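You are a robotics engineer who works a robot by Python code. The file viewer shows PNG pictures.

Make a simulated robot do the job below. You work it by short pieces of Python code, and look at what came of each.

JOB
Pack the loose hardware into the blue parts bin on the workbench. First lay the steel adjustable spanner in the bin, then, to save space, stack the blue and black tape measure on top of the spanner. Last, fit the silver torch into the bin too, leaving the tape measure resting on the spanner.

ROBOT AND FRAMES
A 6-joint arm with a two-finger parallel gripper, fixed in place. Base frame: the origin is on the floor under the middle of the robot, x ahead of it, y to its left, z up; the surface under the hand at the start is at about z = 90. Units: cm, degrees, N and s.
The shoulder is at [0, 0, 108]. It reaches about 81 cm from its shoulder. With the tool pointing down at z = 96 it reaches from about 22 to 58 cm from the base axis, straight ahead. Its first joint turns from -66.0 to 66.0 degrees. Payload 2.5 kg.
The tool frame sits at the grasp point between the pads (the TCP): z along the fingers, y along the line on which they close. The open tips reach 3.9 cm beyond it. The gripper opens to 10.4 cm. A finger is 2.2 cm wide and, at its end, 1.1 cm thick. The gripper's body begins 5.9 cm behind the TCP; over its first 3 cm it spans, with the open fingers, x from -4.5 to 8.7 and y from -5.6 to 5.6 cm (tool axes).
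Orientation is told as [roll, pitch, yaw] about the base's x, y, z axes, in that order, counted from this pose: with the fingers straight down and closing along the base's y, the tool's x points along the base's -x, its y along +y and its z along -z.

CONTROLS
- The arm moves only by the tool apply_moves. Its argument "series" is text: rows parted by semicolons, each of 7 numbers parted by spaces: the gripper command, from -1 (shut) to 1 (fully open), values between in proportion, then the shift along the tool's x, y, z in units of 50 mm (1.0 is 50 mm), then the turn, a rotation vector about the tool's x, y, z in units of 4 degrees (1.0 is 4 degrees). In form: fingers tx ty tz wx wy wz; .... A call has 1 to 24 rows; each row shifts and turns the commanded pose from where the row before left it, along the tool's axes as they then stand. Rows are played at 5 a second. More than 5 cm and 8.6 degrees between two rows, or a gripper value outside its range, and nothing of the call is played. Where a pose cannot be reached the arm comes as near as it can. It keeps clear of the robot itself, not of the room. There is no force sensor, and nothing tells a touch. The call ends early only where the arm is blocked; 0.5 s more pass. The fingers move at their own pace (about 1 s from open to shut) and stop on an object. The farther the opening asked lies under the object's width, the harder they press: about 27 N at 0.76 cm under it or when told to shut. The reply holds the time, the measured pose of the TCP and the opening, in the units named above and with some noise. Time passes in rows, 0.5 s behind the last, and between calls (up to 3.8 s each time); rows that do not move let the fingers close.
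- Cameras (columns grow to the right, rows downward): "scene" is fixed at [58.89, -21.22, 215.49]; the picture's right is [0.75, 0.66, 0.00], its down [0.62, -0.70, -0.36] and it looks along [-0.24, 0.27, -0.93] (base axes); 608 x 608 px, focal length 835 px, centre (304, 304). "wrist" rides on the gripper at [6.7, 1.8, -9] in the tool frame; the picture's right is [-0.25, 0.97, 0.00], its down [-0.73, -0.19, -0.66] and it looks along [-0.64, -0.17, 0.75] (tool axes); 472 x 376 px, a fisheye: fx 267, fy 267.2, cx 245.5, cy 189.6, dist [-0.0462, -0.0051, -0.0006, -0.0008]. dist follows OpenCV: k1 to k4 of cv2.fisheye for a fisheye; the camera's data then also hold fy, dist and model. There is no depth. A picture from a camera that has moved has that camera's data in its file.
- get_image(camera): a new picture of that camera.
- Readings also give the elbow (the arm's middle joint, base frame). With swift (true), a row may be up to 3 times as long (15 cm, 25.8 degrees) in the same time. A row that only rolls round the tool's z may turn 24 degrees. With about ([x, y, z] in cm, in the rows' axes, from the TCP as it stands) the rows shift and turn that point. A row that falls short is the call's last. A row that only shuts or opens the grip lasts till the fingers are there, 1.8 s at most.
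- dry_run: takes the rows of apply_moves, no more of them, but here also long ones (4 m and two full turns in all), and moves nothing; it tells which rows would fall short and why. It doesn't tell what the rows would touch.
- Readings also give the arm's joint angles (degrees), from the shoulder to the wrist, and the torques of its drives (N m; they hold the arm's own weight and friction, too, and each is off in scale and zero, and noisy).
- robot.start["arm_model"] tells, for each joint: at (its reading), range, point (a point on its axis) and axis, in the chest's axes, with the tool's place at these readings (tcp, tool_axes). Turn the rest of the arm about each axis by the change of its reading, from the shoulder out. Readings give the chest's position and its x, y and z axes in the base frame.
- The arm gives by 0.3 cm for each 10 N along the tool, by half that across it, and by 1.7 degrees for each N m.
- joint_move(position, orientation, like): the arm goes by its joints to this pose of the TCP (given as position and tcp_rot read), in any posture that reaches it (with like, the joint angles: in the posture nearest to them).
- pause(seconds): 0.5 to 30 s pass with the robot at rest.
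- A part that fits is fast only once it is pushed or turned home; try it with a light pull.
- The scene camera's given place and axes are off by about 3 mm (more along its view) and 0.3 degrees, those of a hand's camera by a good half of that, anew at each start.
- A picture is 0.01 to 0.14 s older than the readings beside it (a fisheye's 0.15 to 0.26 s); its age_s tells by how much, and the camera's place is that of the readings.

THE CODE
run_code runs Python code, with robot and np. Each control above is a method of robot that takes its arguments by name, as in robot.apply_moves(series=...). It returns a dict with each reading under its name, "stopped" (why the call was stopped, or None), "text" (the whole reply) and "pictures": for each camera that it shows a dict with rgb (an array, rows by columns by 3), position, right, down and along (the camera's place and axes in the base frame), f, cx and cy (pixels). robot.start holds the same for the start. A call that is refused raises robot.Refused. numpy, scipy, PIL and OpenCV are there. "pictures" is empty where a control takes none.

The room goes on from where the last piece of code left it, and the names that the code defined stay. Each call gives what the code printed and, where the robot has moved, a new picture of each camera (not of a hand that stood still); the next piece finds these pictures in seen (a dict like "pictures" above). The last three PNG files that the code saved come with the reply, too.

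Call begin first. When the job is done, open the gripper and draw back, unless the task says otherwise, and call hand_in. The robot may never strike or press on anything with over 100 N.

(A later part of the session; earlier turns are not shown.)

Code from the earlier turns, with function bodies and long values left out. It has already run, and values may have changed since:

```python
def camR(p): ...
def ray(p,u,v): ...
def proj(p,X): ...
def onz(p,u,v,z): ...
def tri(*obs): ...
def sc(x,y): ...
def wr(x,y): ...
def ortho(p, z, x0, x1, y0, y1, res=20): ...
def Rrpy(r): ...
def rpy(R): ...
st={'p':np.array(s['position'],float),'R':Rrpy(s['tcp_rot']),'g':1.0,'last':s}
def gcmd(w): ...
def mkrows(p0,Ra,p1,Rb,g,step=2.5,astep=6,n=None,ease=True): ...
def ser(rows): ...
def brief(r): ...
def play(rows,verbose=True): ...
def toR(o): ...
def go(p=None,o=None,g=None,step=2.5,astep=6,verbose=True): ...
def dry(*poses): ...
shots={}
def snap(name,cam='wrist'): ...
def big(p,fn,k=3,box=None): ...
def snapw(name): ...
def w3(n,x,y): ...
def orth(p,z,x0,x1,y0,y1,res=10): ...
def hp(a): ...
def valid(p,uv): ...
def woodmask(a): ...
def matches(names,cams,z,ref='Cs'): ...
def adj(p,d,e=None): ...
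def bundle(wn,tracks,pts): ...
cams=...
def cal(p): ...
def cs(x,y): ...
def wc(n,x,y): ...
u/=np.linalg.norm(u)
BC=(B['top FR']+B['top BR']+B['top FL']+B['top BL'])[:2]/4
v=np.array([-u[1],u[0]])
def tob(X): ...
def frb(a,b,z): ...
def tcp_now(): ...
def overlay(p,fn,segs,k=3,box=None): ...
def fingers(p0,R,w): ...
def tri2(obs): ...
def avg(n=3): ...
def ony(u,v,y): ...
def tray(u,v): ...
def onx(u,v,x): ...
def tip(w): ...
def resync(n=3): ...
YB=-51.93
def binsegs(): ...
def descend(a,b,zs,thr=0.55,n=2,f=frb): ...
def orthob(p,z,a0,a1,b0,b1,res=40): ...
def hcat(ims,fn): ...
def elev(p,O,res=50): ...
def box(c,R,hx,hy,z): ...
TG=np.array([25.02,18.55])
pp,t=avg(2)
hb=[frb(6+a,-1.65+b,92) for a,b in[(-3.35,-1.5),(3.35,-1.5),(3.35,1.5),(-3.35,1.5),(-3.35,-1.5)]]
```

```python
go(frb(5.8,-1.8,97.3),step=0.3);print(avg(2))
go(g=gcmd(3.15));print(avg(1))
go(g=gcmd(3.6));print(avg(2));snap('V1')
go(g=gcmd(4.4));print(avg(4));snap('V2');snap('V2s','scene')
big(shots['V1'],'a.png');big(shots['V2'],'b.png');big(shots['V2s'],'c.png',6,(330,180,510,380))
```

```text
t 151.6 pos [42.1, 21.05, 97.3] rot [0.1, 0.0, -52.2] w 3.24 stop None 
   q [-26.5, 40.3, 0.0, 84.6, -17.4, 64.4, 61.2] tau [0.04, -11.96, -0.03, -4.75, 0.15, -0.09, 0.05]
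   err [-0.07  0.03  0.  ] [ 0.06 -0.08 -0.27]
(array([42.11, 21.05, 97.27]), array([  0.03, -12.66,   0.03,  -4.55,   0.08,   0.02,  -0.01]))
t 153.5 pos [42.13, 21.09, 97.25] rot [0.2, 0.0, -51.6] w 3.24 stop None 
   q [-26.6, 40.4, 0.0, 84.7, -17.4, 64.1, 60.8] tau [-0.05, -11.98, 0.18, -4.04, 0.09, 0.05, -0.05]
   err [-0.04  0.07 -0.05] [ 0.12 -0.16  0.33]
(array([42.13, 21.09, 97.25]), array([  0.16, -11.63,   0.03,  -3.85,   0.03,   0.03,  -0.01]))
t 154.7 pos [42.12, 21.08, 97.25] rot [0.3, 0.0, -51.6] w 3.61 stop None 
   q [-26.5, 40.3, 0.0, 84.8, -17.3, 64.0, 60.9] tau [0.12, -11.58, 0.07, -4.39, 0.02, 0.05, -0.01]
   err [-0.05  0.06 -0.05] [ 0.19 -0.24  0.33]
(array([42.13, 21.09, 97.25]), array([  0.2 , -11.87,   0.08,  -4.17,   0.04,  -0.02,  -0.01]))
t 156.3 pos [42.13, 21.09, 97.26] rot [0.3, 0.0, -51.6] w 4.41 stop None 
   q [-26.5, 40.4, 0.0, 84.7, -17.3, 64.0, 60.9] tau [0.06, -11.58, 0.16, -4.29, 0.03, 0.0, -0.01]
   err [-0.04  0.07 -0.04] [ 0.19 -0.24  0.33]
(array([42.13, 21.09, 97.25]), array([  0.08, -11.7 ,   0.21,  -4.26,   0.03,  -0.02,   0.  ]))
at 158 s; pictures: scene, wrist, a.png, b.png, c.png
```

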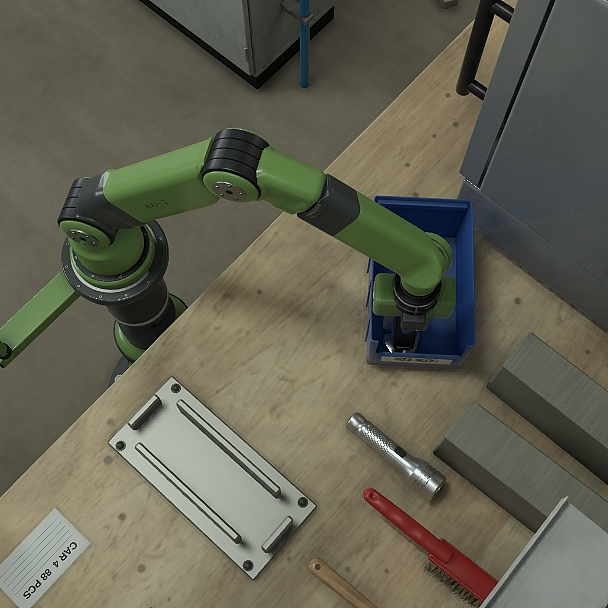

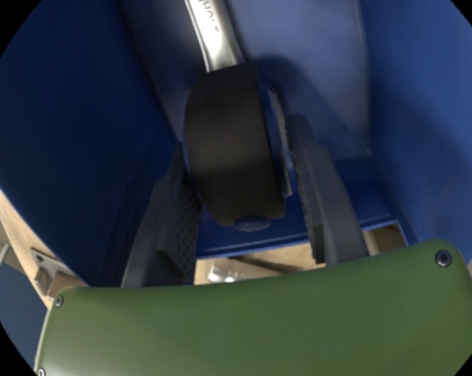

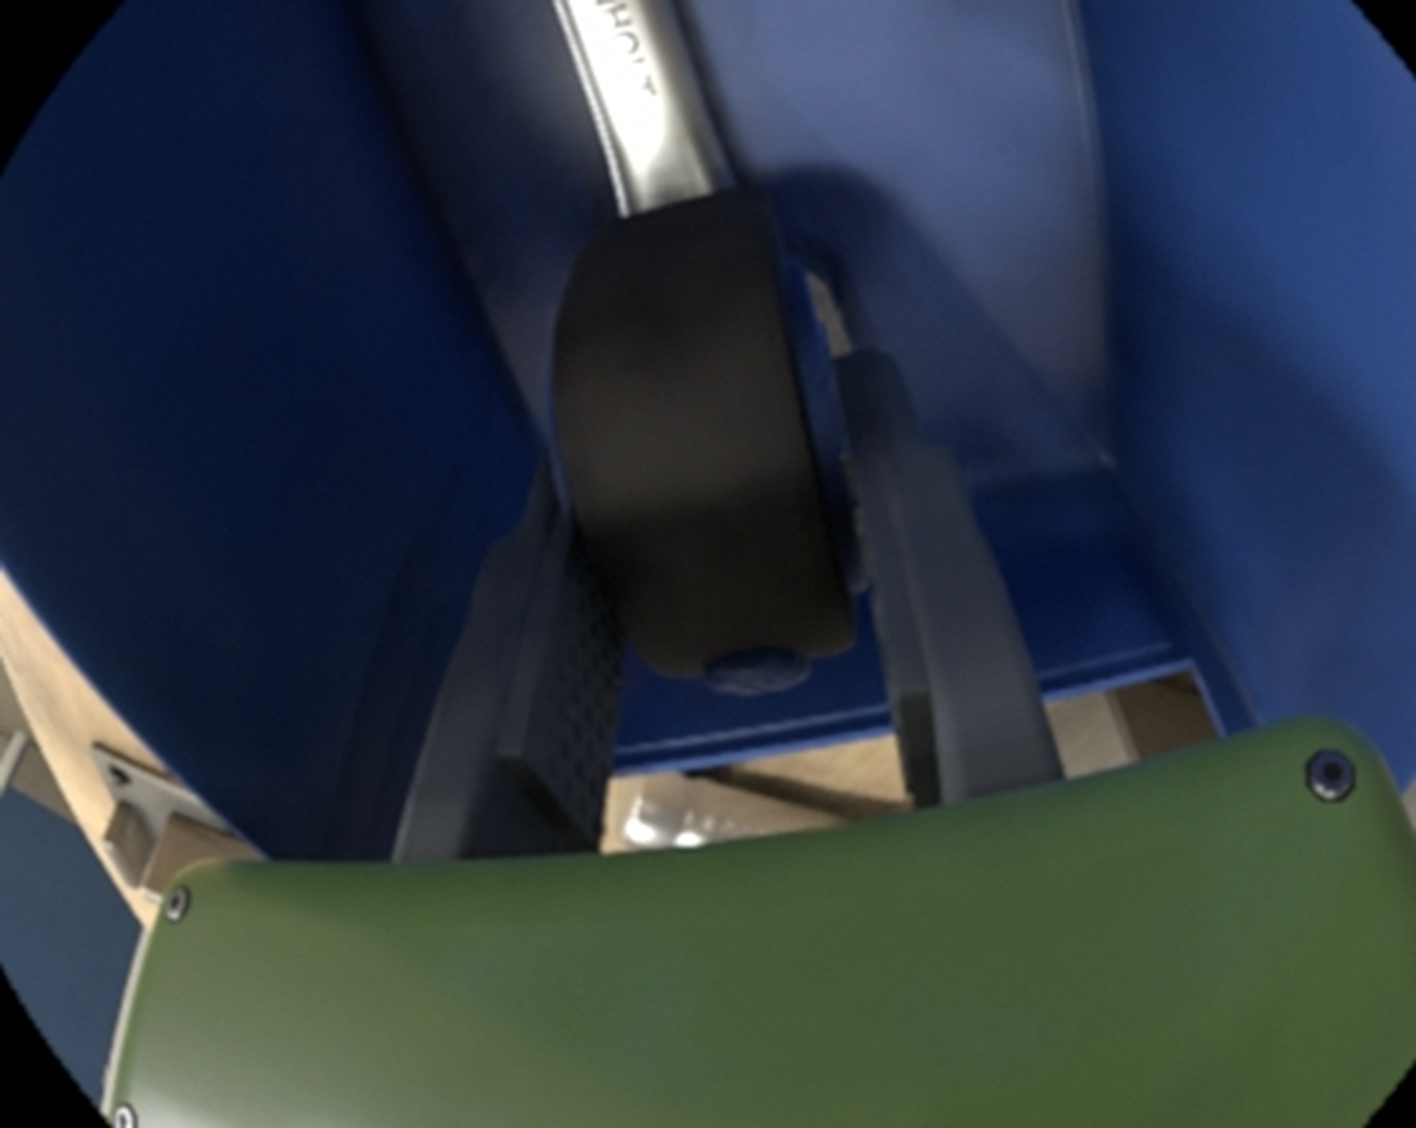

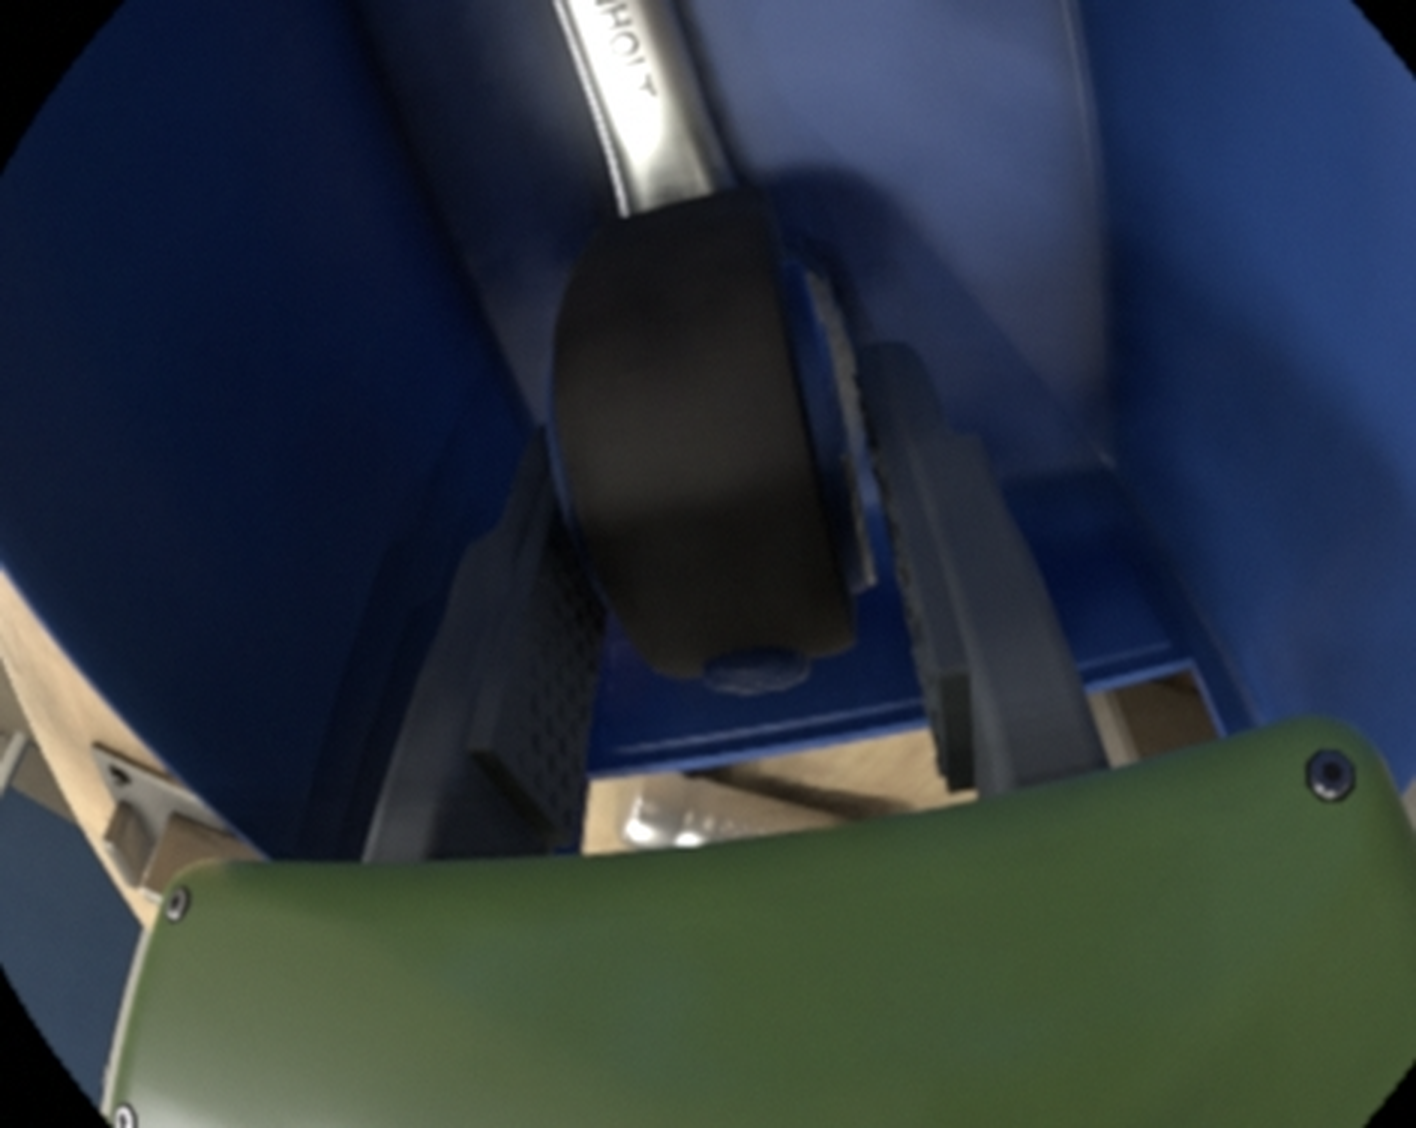

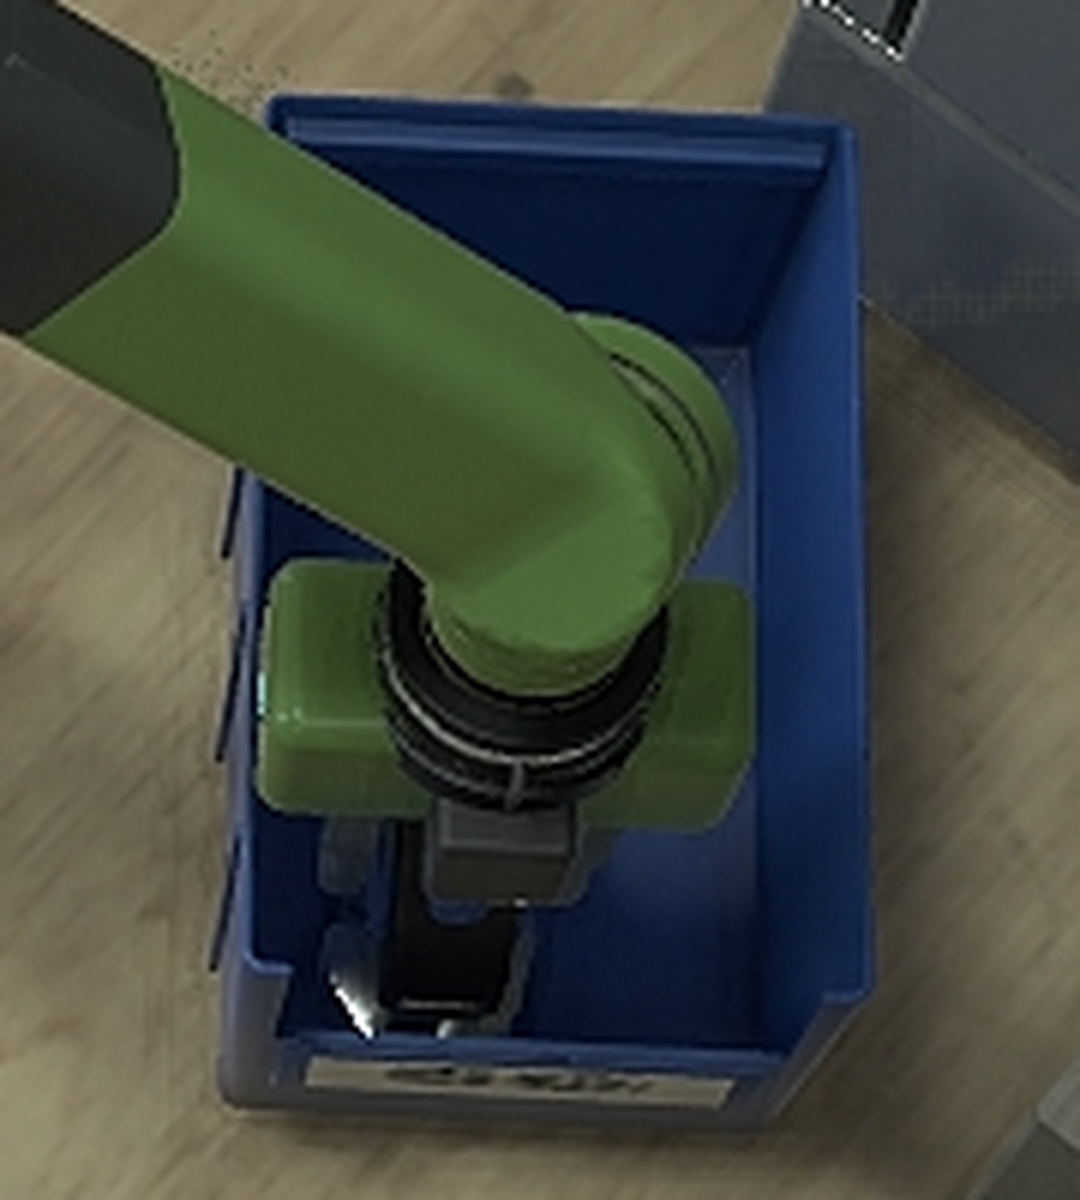

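```python
go(g=gcmd(5.2));go(frb(5.8,-1.8,103.5),step=0.8);go(frb(5.8,-1.5,108),g=1,step=1.5)
go(frb(0,2,109),[0,0,YB],step=1.5);snapw('W1')
go([46,6,109],[0,0,0]);go([47,5.2,103],[0,0,0],g=gcmd(6.5));snapw('W2');snap('W2s','scene')
big(shots['W1'],'a.png');big(shots['W2'],'b.png');big(shots['W2s'],'c.png',6,(330,180,510,380))
```

```text
t 158.9 pos [42.13, 21.09, 97.25] rot [0.3, 0.0, -51.6] w 5.19 stop None 
   q [-26.5, 40.4, 0.0, 84.7, -17.3, 64.0, 60.9] tau [0.11, -11.84, 0.06, -4.25, 0.03, -0.01, -0.01]
   err [-0.04  0.07 -0.05] [ 0.19 -0.24  0.33]
t 161.1 pos [42.31, 21.08, 103.52] rot [0.3, -0.1, -51.6] w 5.19 stop None 
   q [-26.5, 35.6, 0.0, 79.2, -21.6, 76.7, 56.6] tau [0.04, -12.26, 0.22, -4.1, 0.04, -0.03, -0.04]
   err [0.14 0.06 0.02] [ 0.11 -0.3   0.33]
t 162.5 pos [42.56, 21.31, 107.96] rot [0.3, 0.0, -51.6] w 10.39 stop None 
   q [-26.5, 34.2, 0.0, 71.9, -25.6, 87.6, 52.6] tau [0.23, -10.99, 0.04, -4.91, 0.01, 0.04, -0.02]
   err [ 0.16  0.1  -0.04] [ 0.19 -0.24  0.33]
t 164.4 pos [41.7, 27.99, 109.01] rot [0.2, 0.0, -51.7] w 10.39 stop None 
   q [-33.9, 39.6, 0.0, 60.1, -29.0, 96.0, 56.6] tau [0.1, -12.06, 0.08, -4.93, -0.03, 0.07, -0.06]
   err [0.12 0.06 0.01] [ 0.12 -0.16  0.23]
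t 167.3 pos [45.99, 6.37, 108.96] rot [0.2, -0.1, -0.1] w 10.4 stop None 
   q [-7.6, 31.8, 0.0, 74.1, -25.5, 88.1, -18.3] tau [0.1, -10.54, 0.17, -5.04, -0.07, 0.07, 0.01]
   err [-0.01  0.37 -0.04] [ 0.2 -0.1 -0.1]
t 168.5 pos [47.21, 5.26, 103.04] rot [0.2, 0.0, -0.1] w 6.47 stop None 
   q [-6.3, 36.5, 0.0, 78.8, -21.2, 76.4, -15.3] tau [0.44, -12.19, 0.12, -4.21, 0.15, -0.08, 0.01]
   err [0.21 0.06 0.04] [ 0.2 -0.  -0.1]
at 169 s; pictures: scene, wrist, a.png, b.png, c.png
```

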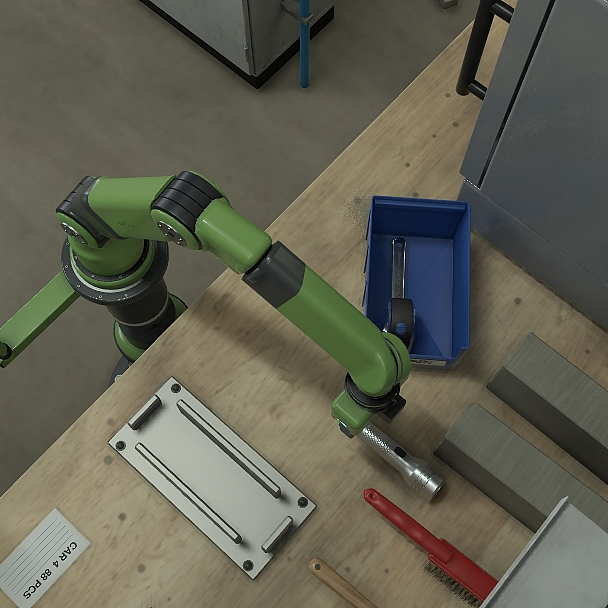

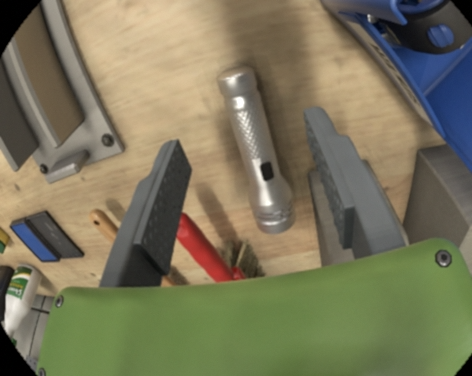

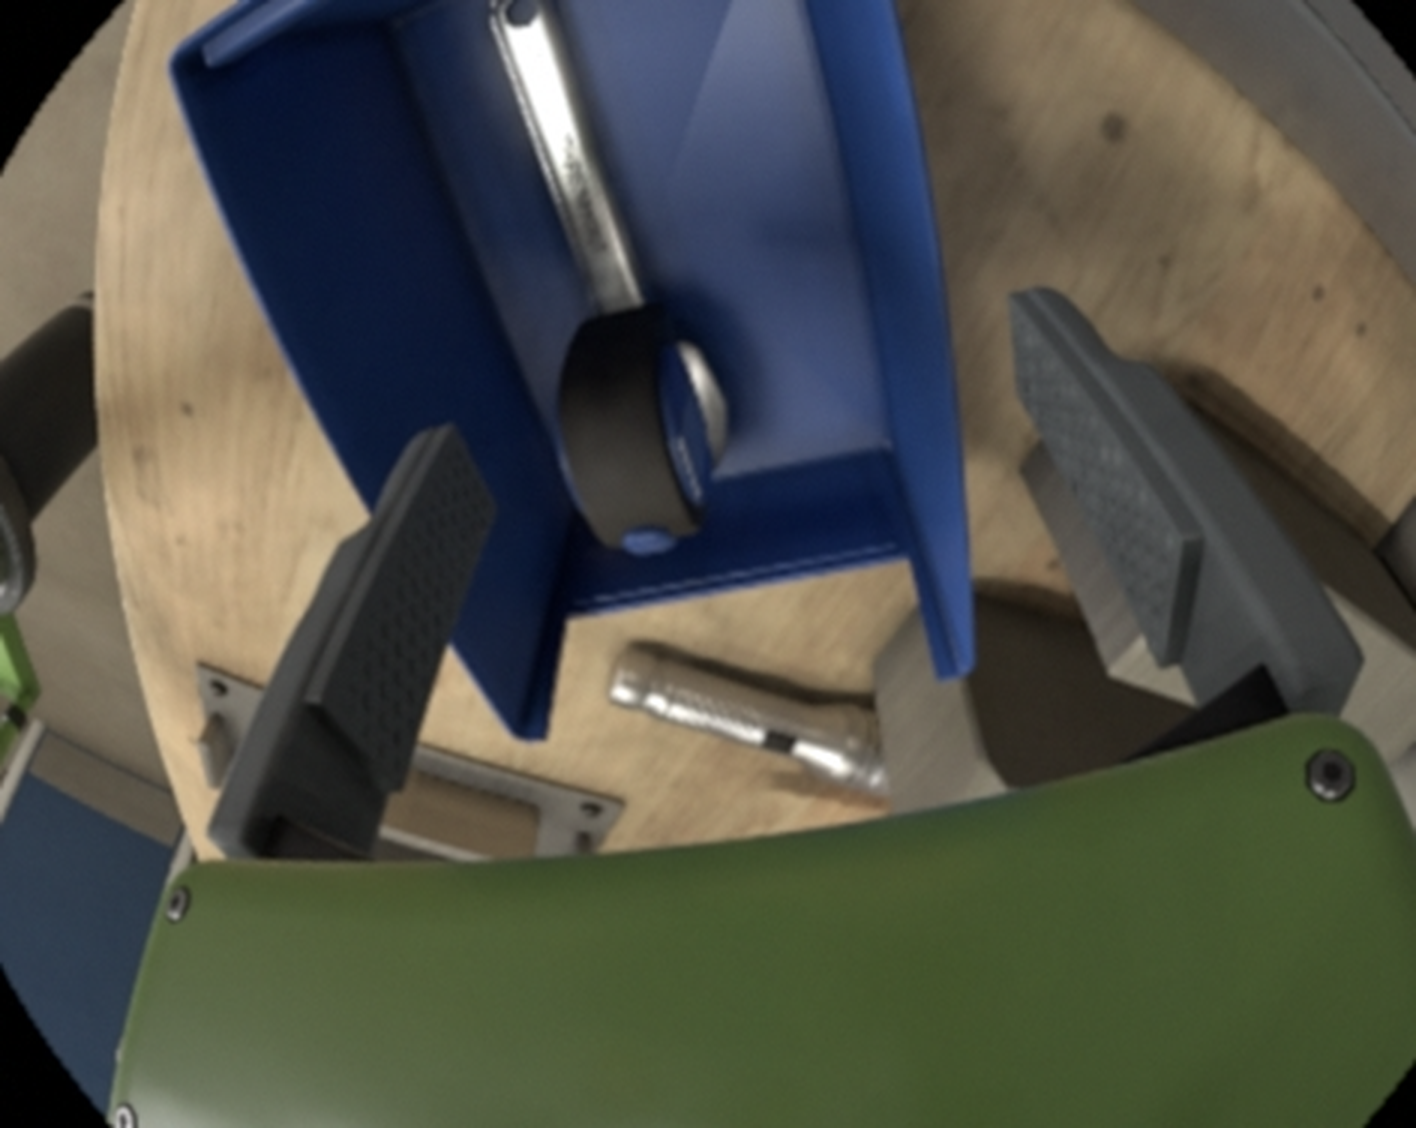

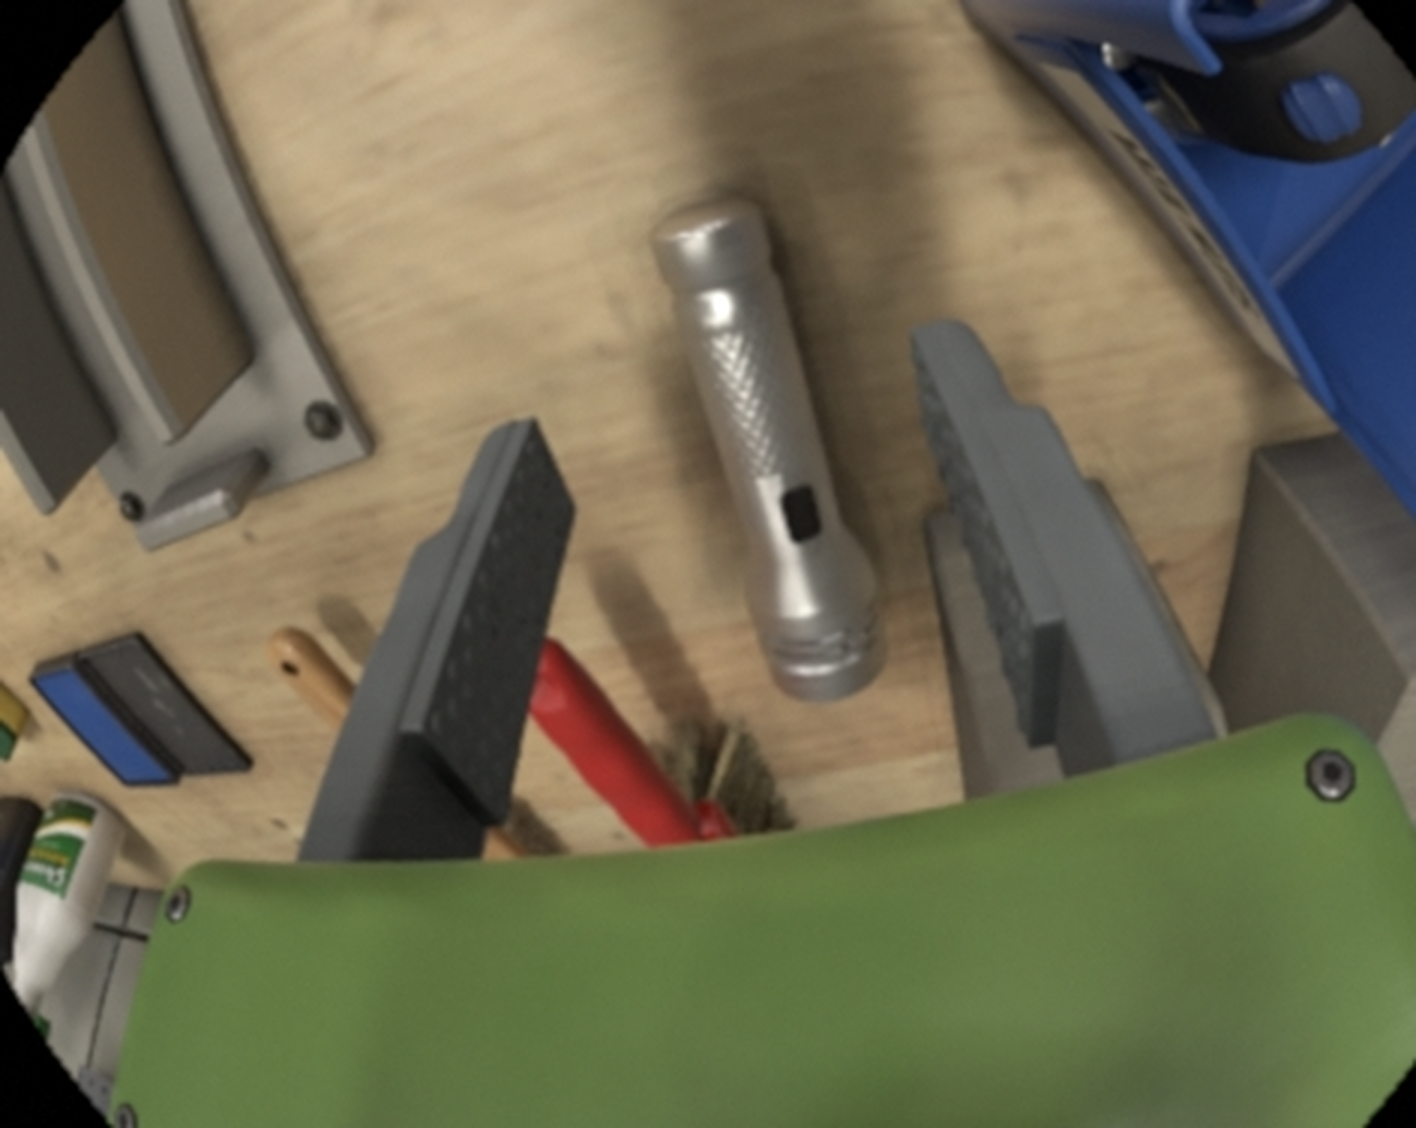

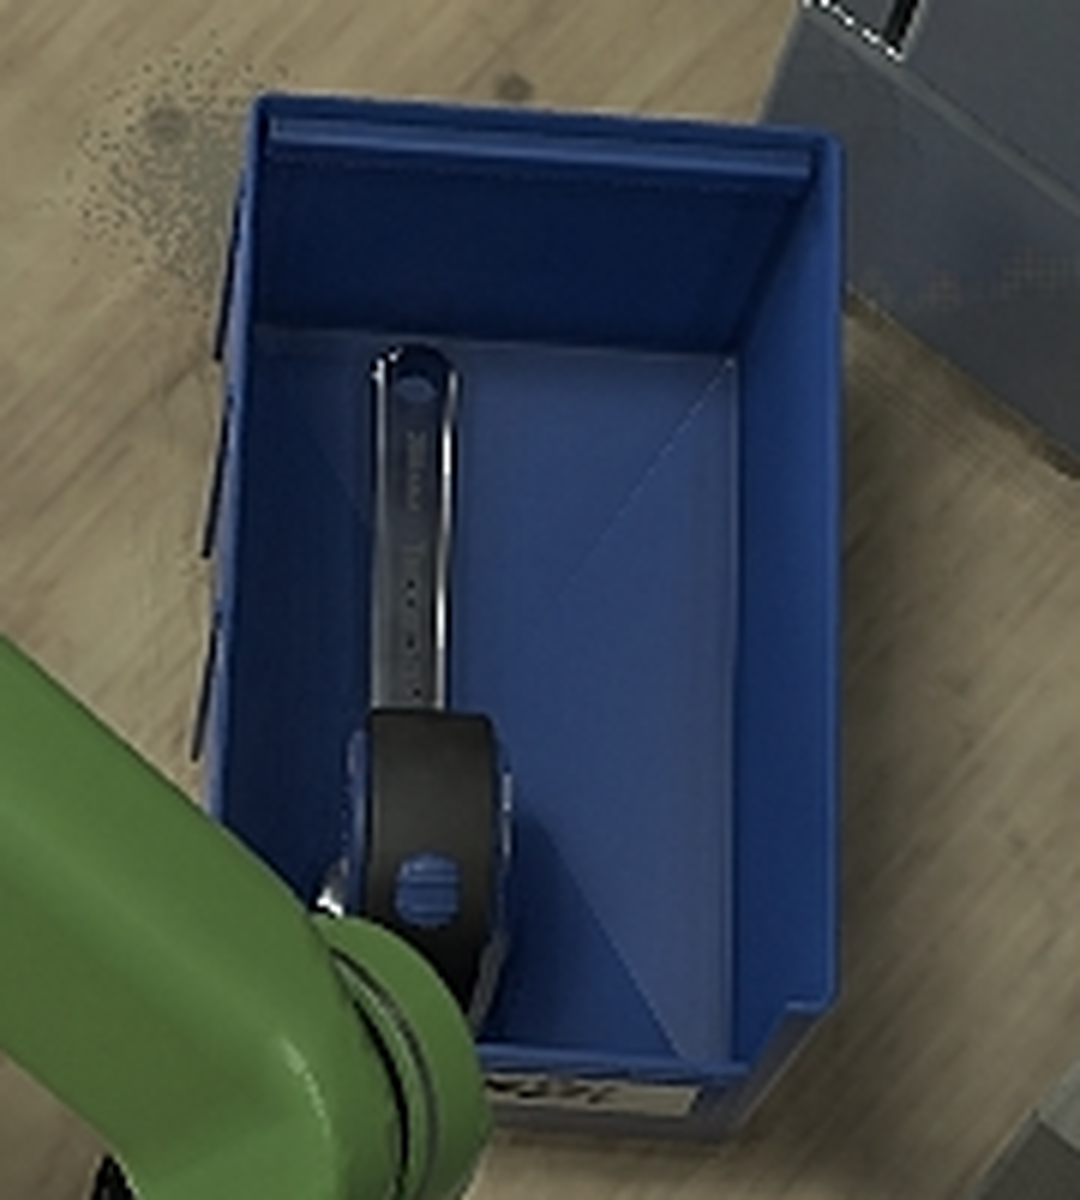

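```python
for k in('W1','W2','W2s','V2s','V2'): cams[k]=cal(shots[k])
def s6(n,x,y): return (cams[n],330+(x+.5)/6-.5,180+(y+.5)/6-.5)
old=[onz(*s6('V2s',*q),102.5) for q in[(268,95),(855,122),(876,998)]]
new=[onz(*s6('W2s',*q),102.5) for q in[(256,93),(842,135),(833,1008)]]
O_=np.array(old)[:,:2];N_=np.array(new)[:,:2]
H=(O_-O_.mean(0)).T@(N_-N_.mean(0));th=np.arctan2(H[0,1]-H[1,0],H[0,0]+H[1,1]);R2=np.array([[np.cos(th),-np.sin(th)],[np.sin(th),np.cos(th)]])
BCn=R2@(BC-O_.mean(0))+N_.mean(0);print('turn',np.degrees(th),'shift',BCn-BC,tob(np.r_[BCn,0]))
BC_old=BC.copy();BC=BCn;u=R2@u;v=R2@v;YB=np.degrees(np.arctan2(u[1],u[0]));print(YB)
print('tape btn',tob(tri(wc('W1',648,541),wc('W2',1322,108),s6('W2s',428,888))[0]),tri(wc('W1',648,541),wc('W2',1322,108),s6('W2s',428,888))[1])
overlay(cams['W1'],'a.png',binsegs())
hcat([ortho(cams['W2'],92,42,64,-4,14,40),ortho(cams['Cs'],92,42,64,-4,14,40),orthob(cams['W1'],91.2,-12,12,-7,7,36)],'b.png')
```

```text
turn -1.6588026484886216 shift [-0.43 -0.52] [ 0.15 -0.66  0.  ]
-53.58566818824494
tape btn [ 7.95 -1.67 98.33] [0.1  0.04 0.1 ]
at 169 s; pictures: a.png, b.png
```

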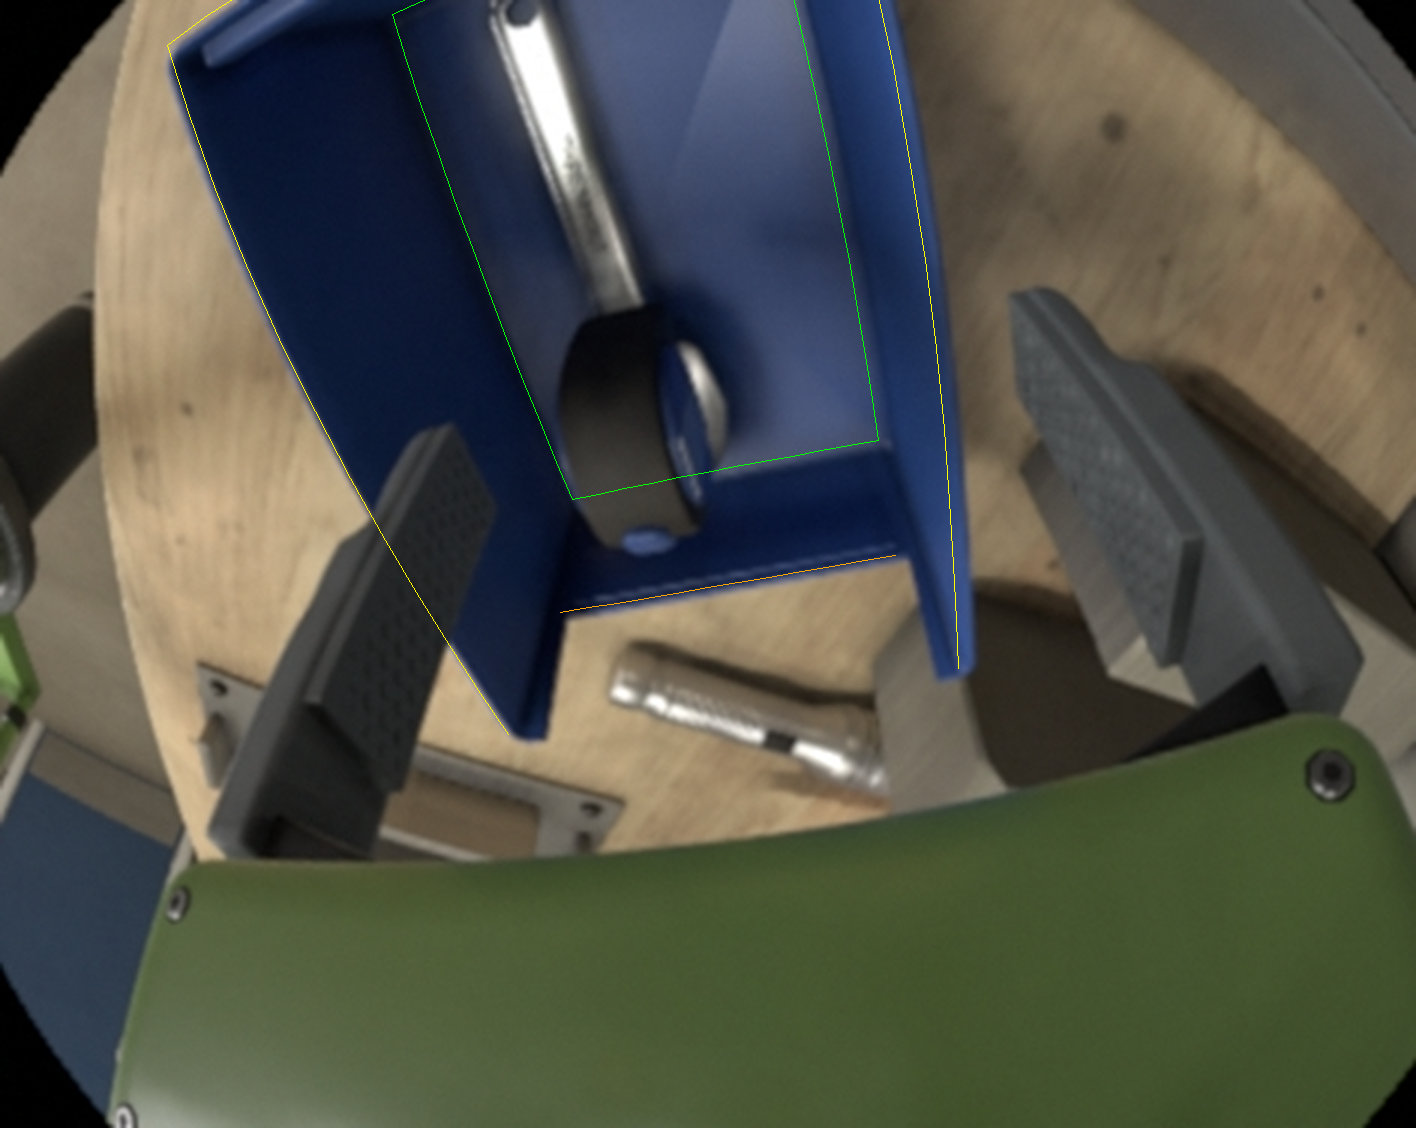

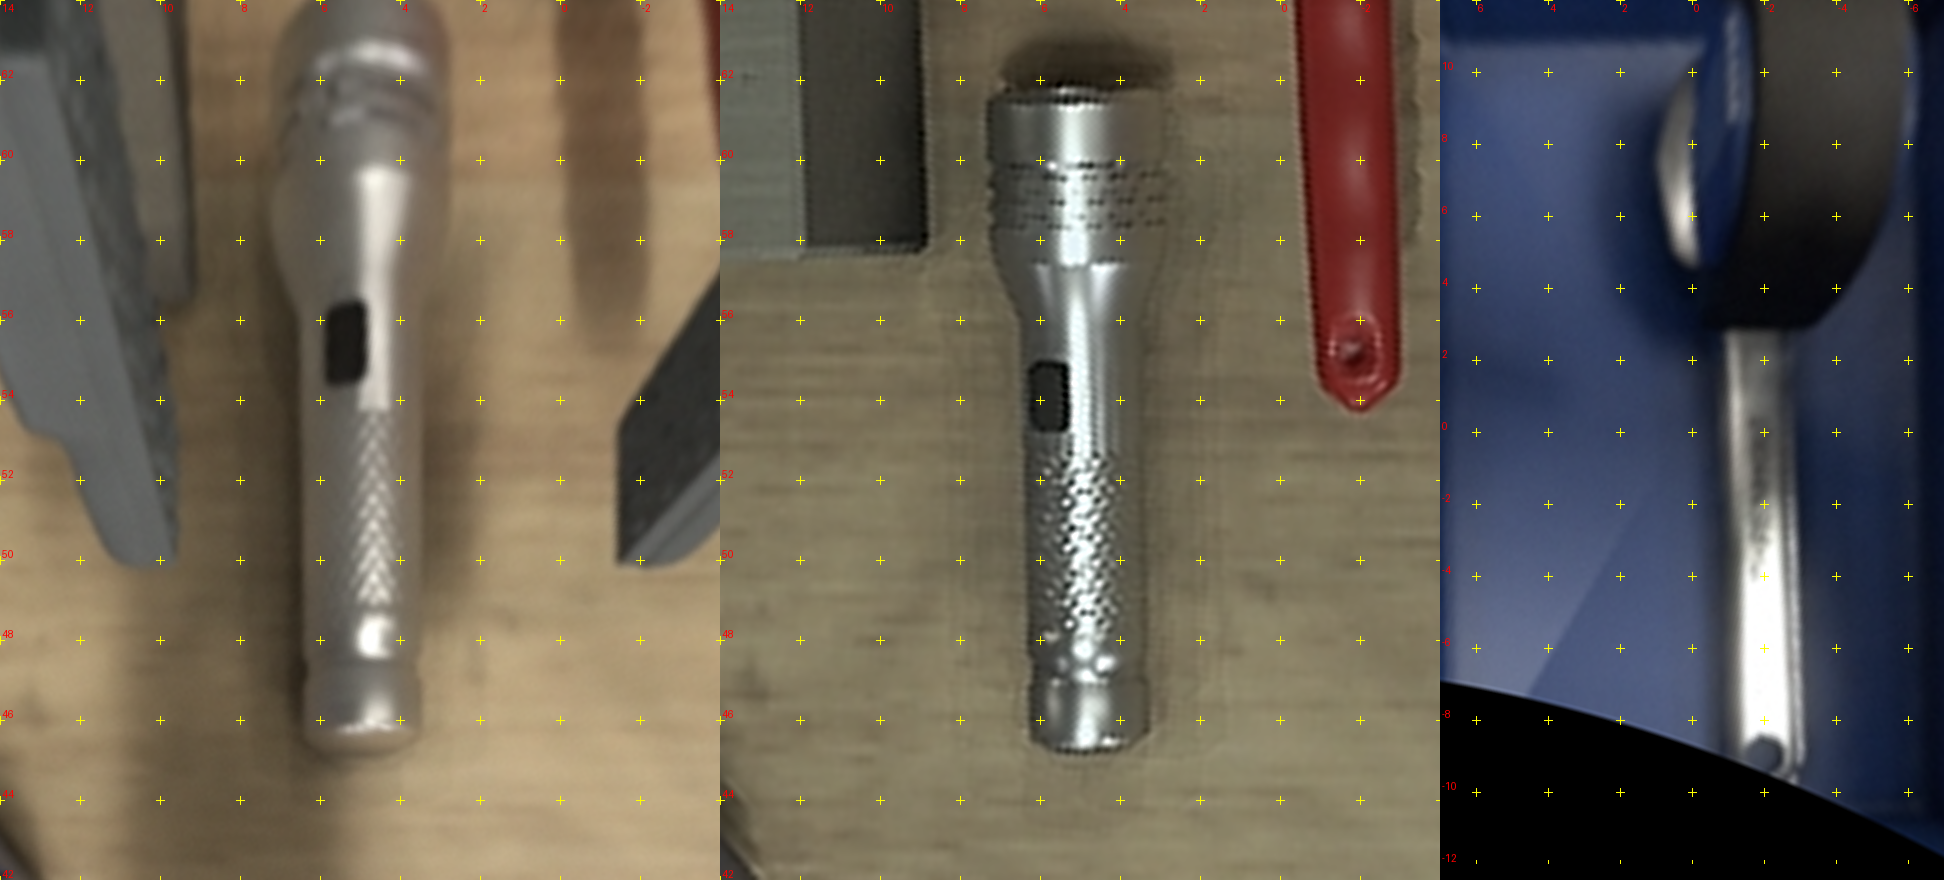

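```python
FG=np.array([52.9,4.95]);YF=-179.3
go([48,4,110],step=1.5)
dry(([49,4,110],[0,0,-90]),([50,4,110],[0,0,YF]),([*FG,108],[0,0,YF]),([*FG,93.5],[0,0,YF]),([*FG,110],[0,0,YF]),([45,12,110],[0,0,-115]),(frb(-1.1,2.7,110),[18,0,YB]),(frb(-1.1,2.7,93.7),[18,0,YB]))
```

```text
t 170.7 pos [48.06, 4.08, 109.98] rot [0.2, -0.1, -0.1] w 6.47 stop None 
   q [-4.7, 35.1, 0.0, 66.0, -28.1, 94.4, -23.7] tau [-0.01, -11.14, 0.04, -4.78, -0.02, 0.05, 0.06]
   err [ 0.06  0.08 -0.02] [ 0.2 -0.1 -0.1]
every row is in reach
at 171 s; pictures: scene, wrist
```

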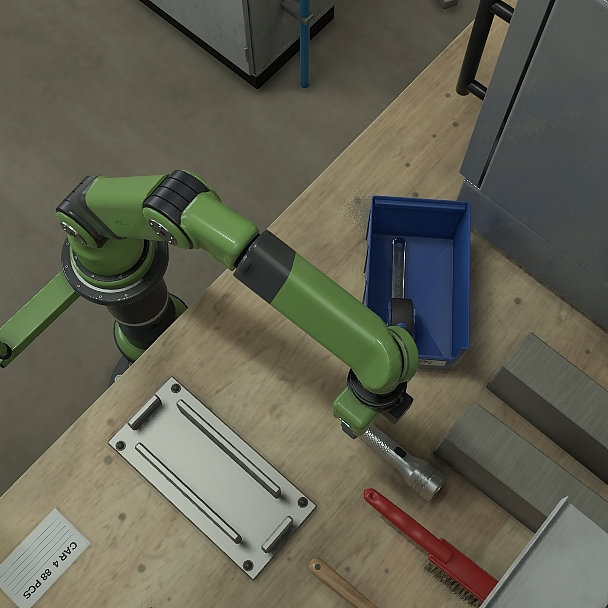

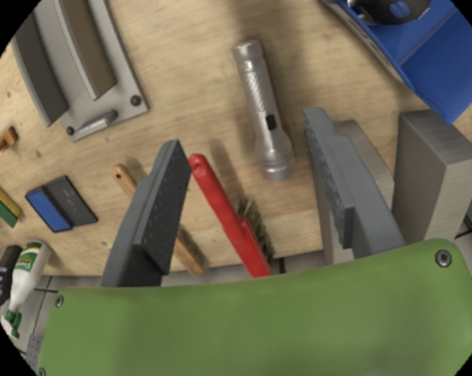

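```python
go([49,4,110],[0,0,-90],g=gcmd(5.0),astep=7);go([50,4,110],[0,0,YF],astep=7)
go([*FG,108],step=1.5);go([*FG,99],step=1.2);print(avg(2));snap('X1');snap('X1s','scene')
cams['X1']=cal(shots['X1'])
overlay(cams['X1'],'a.png',[(box(FG,Rrpy([0,0,YF]),1.1,1.48,91.9),'cyan')]);ortho(cams['X1'],91.9,42,64,-4,14,40).save('b.png');big(shots['X1s'],'c.png',5,(330,330,530,530))
```

```text
t 173.9 pos [49.05, 4.1, 110.19] rot [0.1, 0.2, -90.1] w 4.98 stop None 
   q [-4.7, 37.0, 0.0, 62.4, -29.2, 96.6, 65.6] tau [0.36, -12.26, 0.1, -4.87, -0.02, 0.03, -0.05]
   err [0.05 0.1  0.19] [ 0.2 -0.1 -0.1]
t 177.2 pos [50.09, 3.98, 110.1] rot [0.0, 0.0, -179.1] w 4.98 stop None 
   q [-4.7, 39.4, 0.0, 58.2, -30.3, 98.9, 153.6] tau [0.06, -12.37, 0.21, -4.83, 0.0, -0.03, -0.05]
   err [ 0.09 -0.02  0.1 ] [0.  0.  0.2]
t 178.5 pos [52.98, 5.14, 108.17] rot [0.0, 0.0, -179.1] w 4.98 stop None 
   q [-5.5, 47.3, 0.0, 47.4, -32.1, 103.0, 152.5] tau [0.7, -12.89, 0.27, -4.53, 0.12, -0.08, 0.05]
   err [0.08 0.19 0.17] [0.  0.  0.2]
t 180.7 pos [53.2, 5.06, 99.04] rot [0.0, -0.1, -179.1] w 4.98 stop None 
   q [-5.4, 50.6, 0.0, 59.9, -23.5, 82.2, 161.1] tau [-0.03, -14.2, 0.25, -4.47, 0.09, -0.1, 0.02]
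   err [0.3  0.11 0.04] [-0.   0.1  0.2]
(array([53.22,  5.16, 99.16]), array([  0.16, -13.62,   0.12,  -4.67,   0.03,  -0.03,  -0.01]))
at 182 s; pictures: scene, wrist, a.png, b.png, c.png
```

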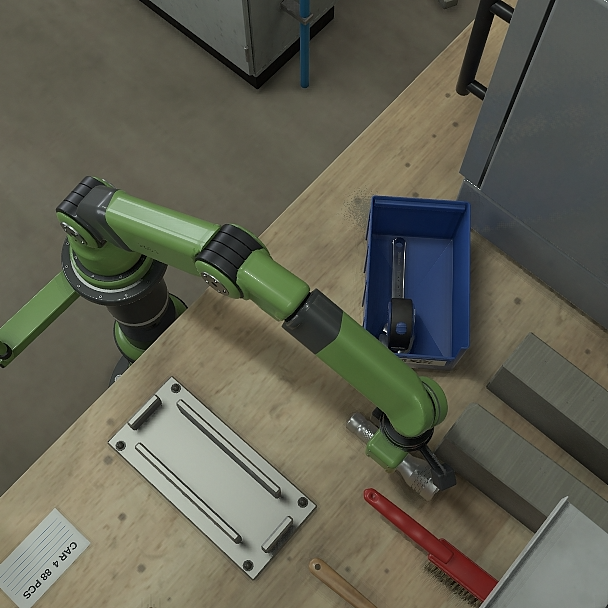

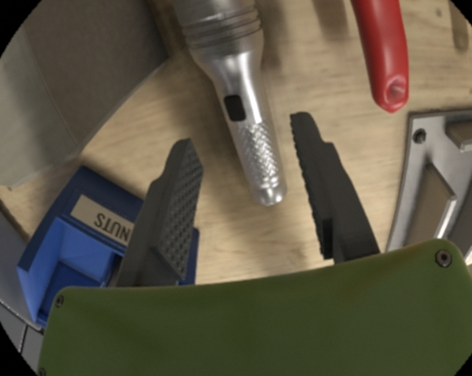

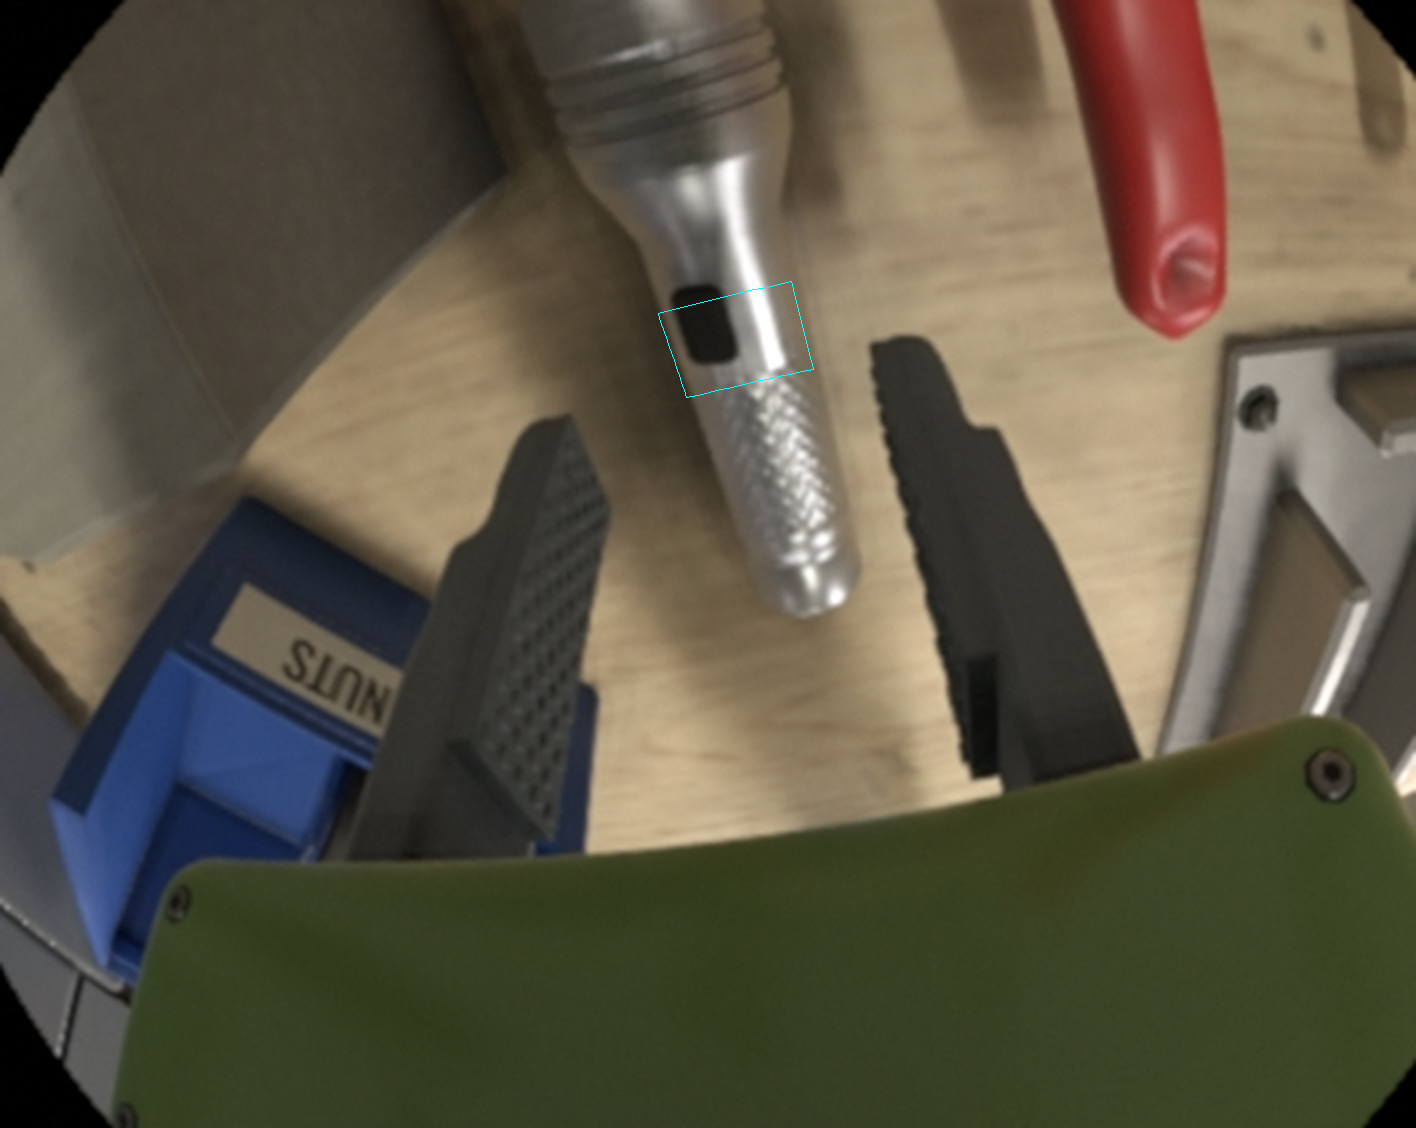

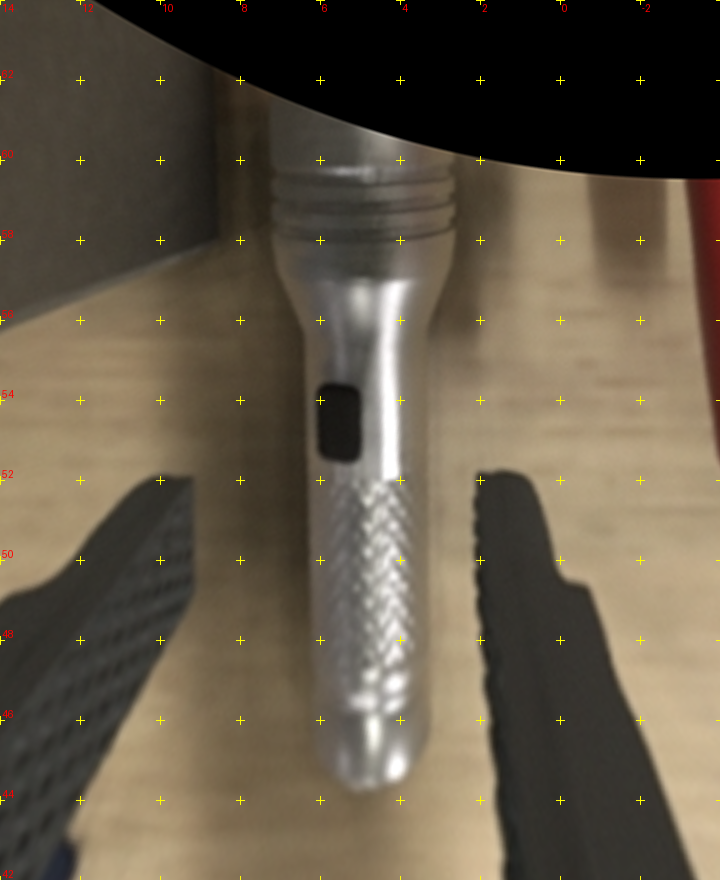

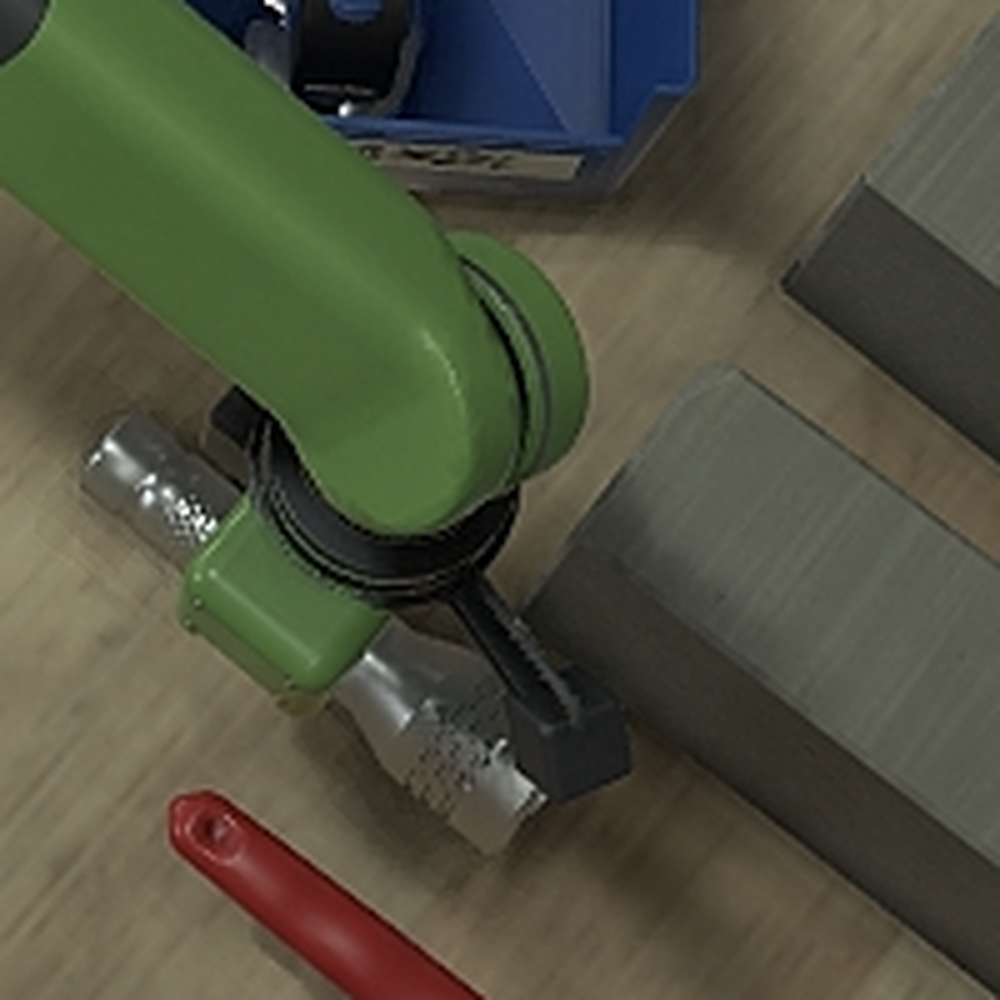

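```python
cams['X1s']=cal(shots['X1s'])
def s5(n,x,y): return (cams[n],330+(x+.5)/5-.5,330+(y+.5)/5-.5)
print('brush hole',*tri(wc('X1',1187,268),s5('X1s',215,828)))
print('brush tip',*tri(wc('X1',1172,335),s5('X1s',177,799),wc('W2',548,641)))
print('btn',*tri(wc('X1',705,324),wc('W2',801,513)))
print('block top corner',*tri(wc('X1',236,452),s5('X1s',590,540)))
```

```text
brush hole [55.4  -2.69 97.58] [0.09 0.09]
brush tip [54.13 -2.4  96.96] [0.35 0.26 0.56]
btn [54.17  5.39 93.58] [0.11 0.11]
block top corner [ 57.96   9.31 101.96] [0.25 0.25]
at 182 s; pictures: none, as the robot has not moved
```

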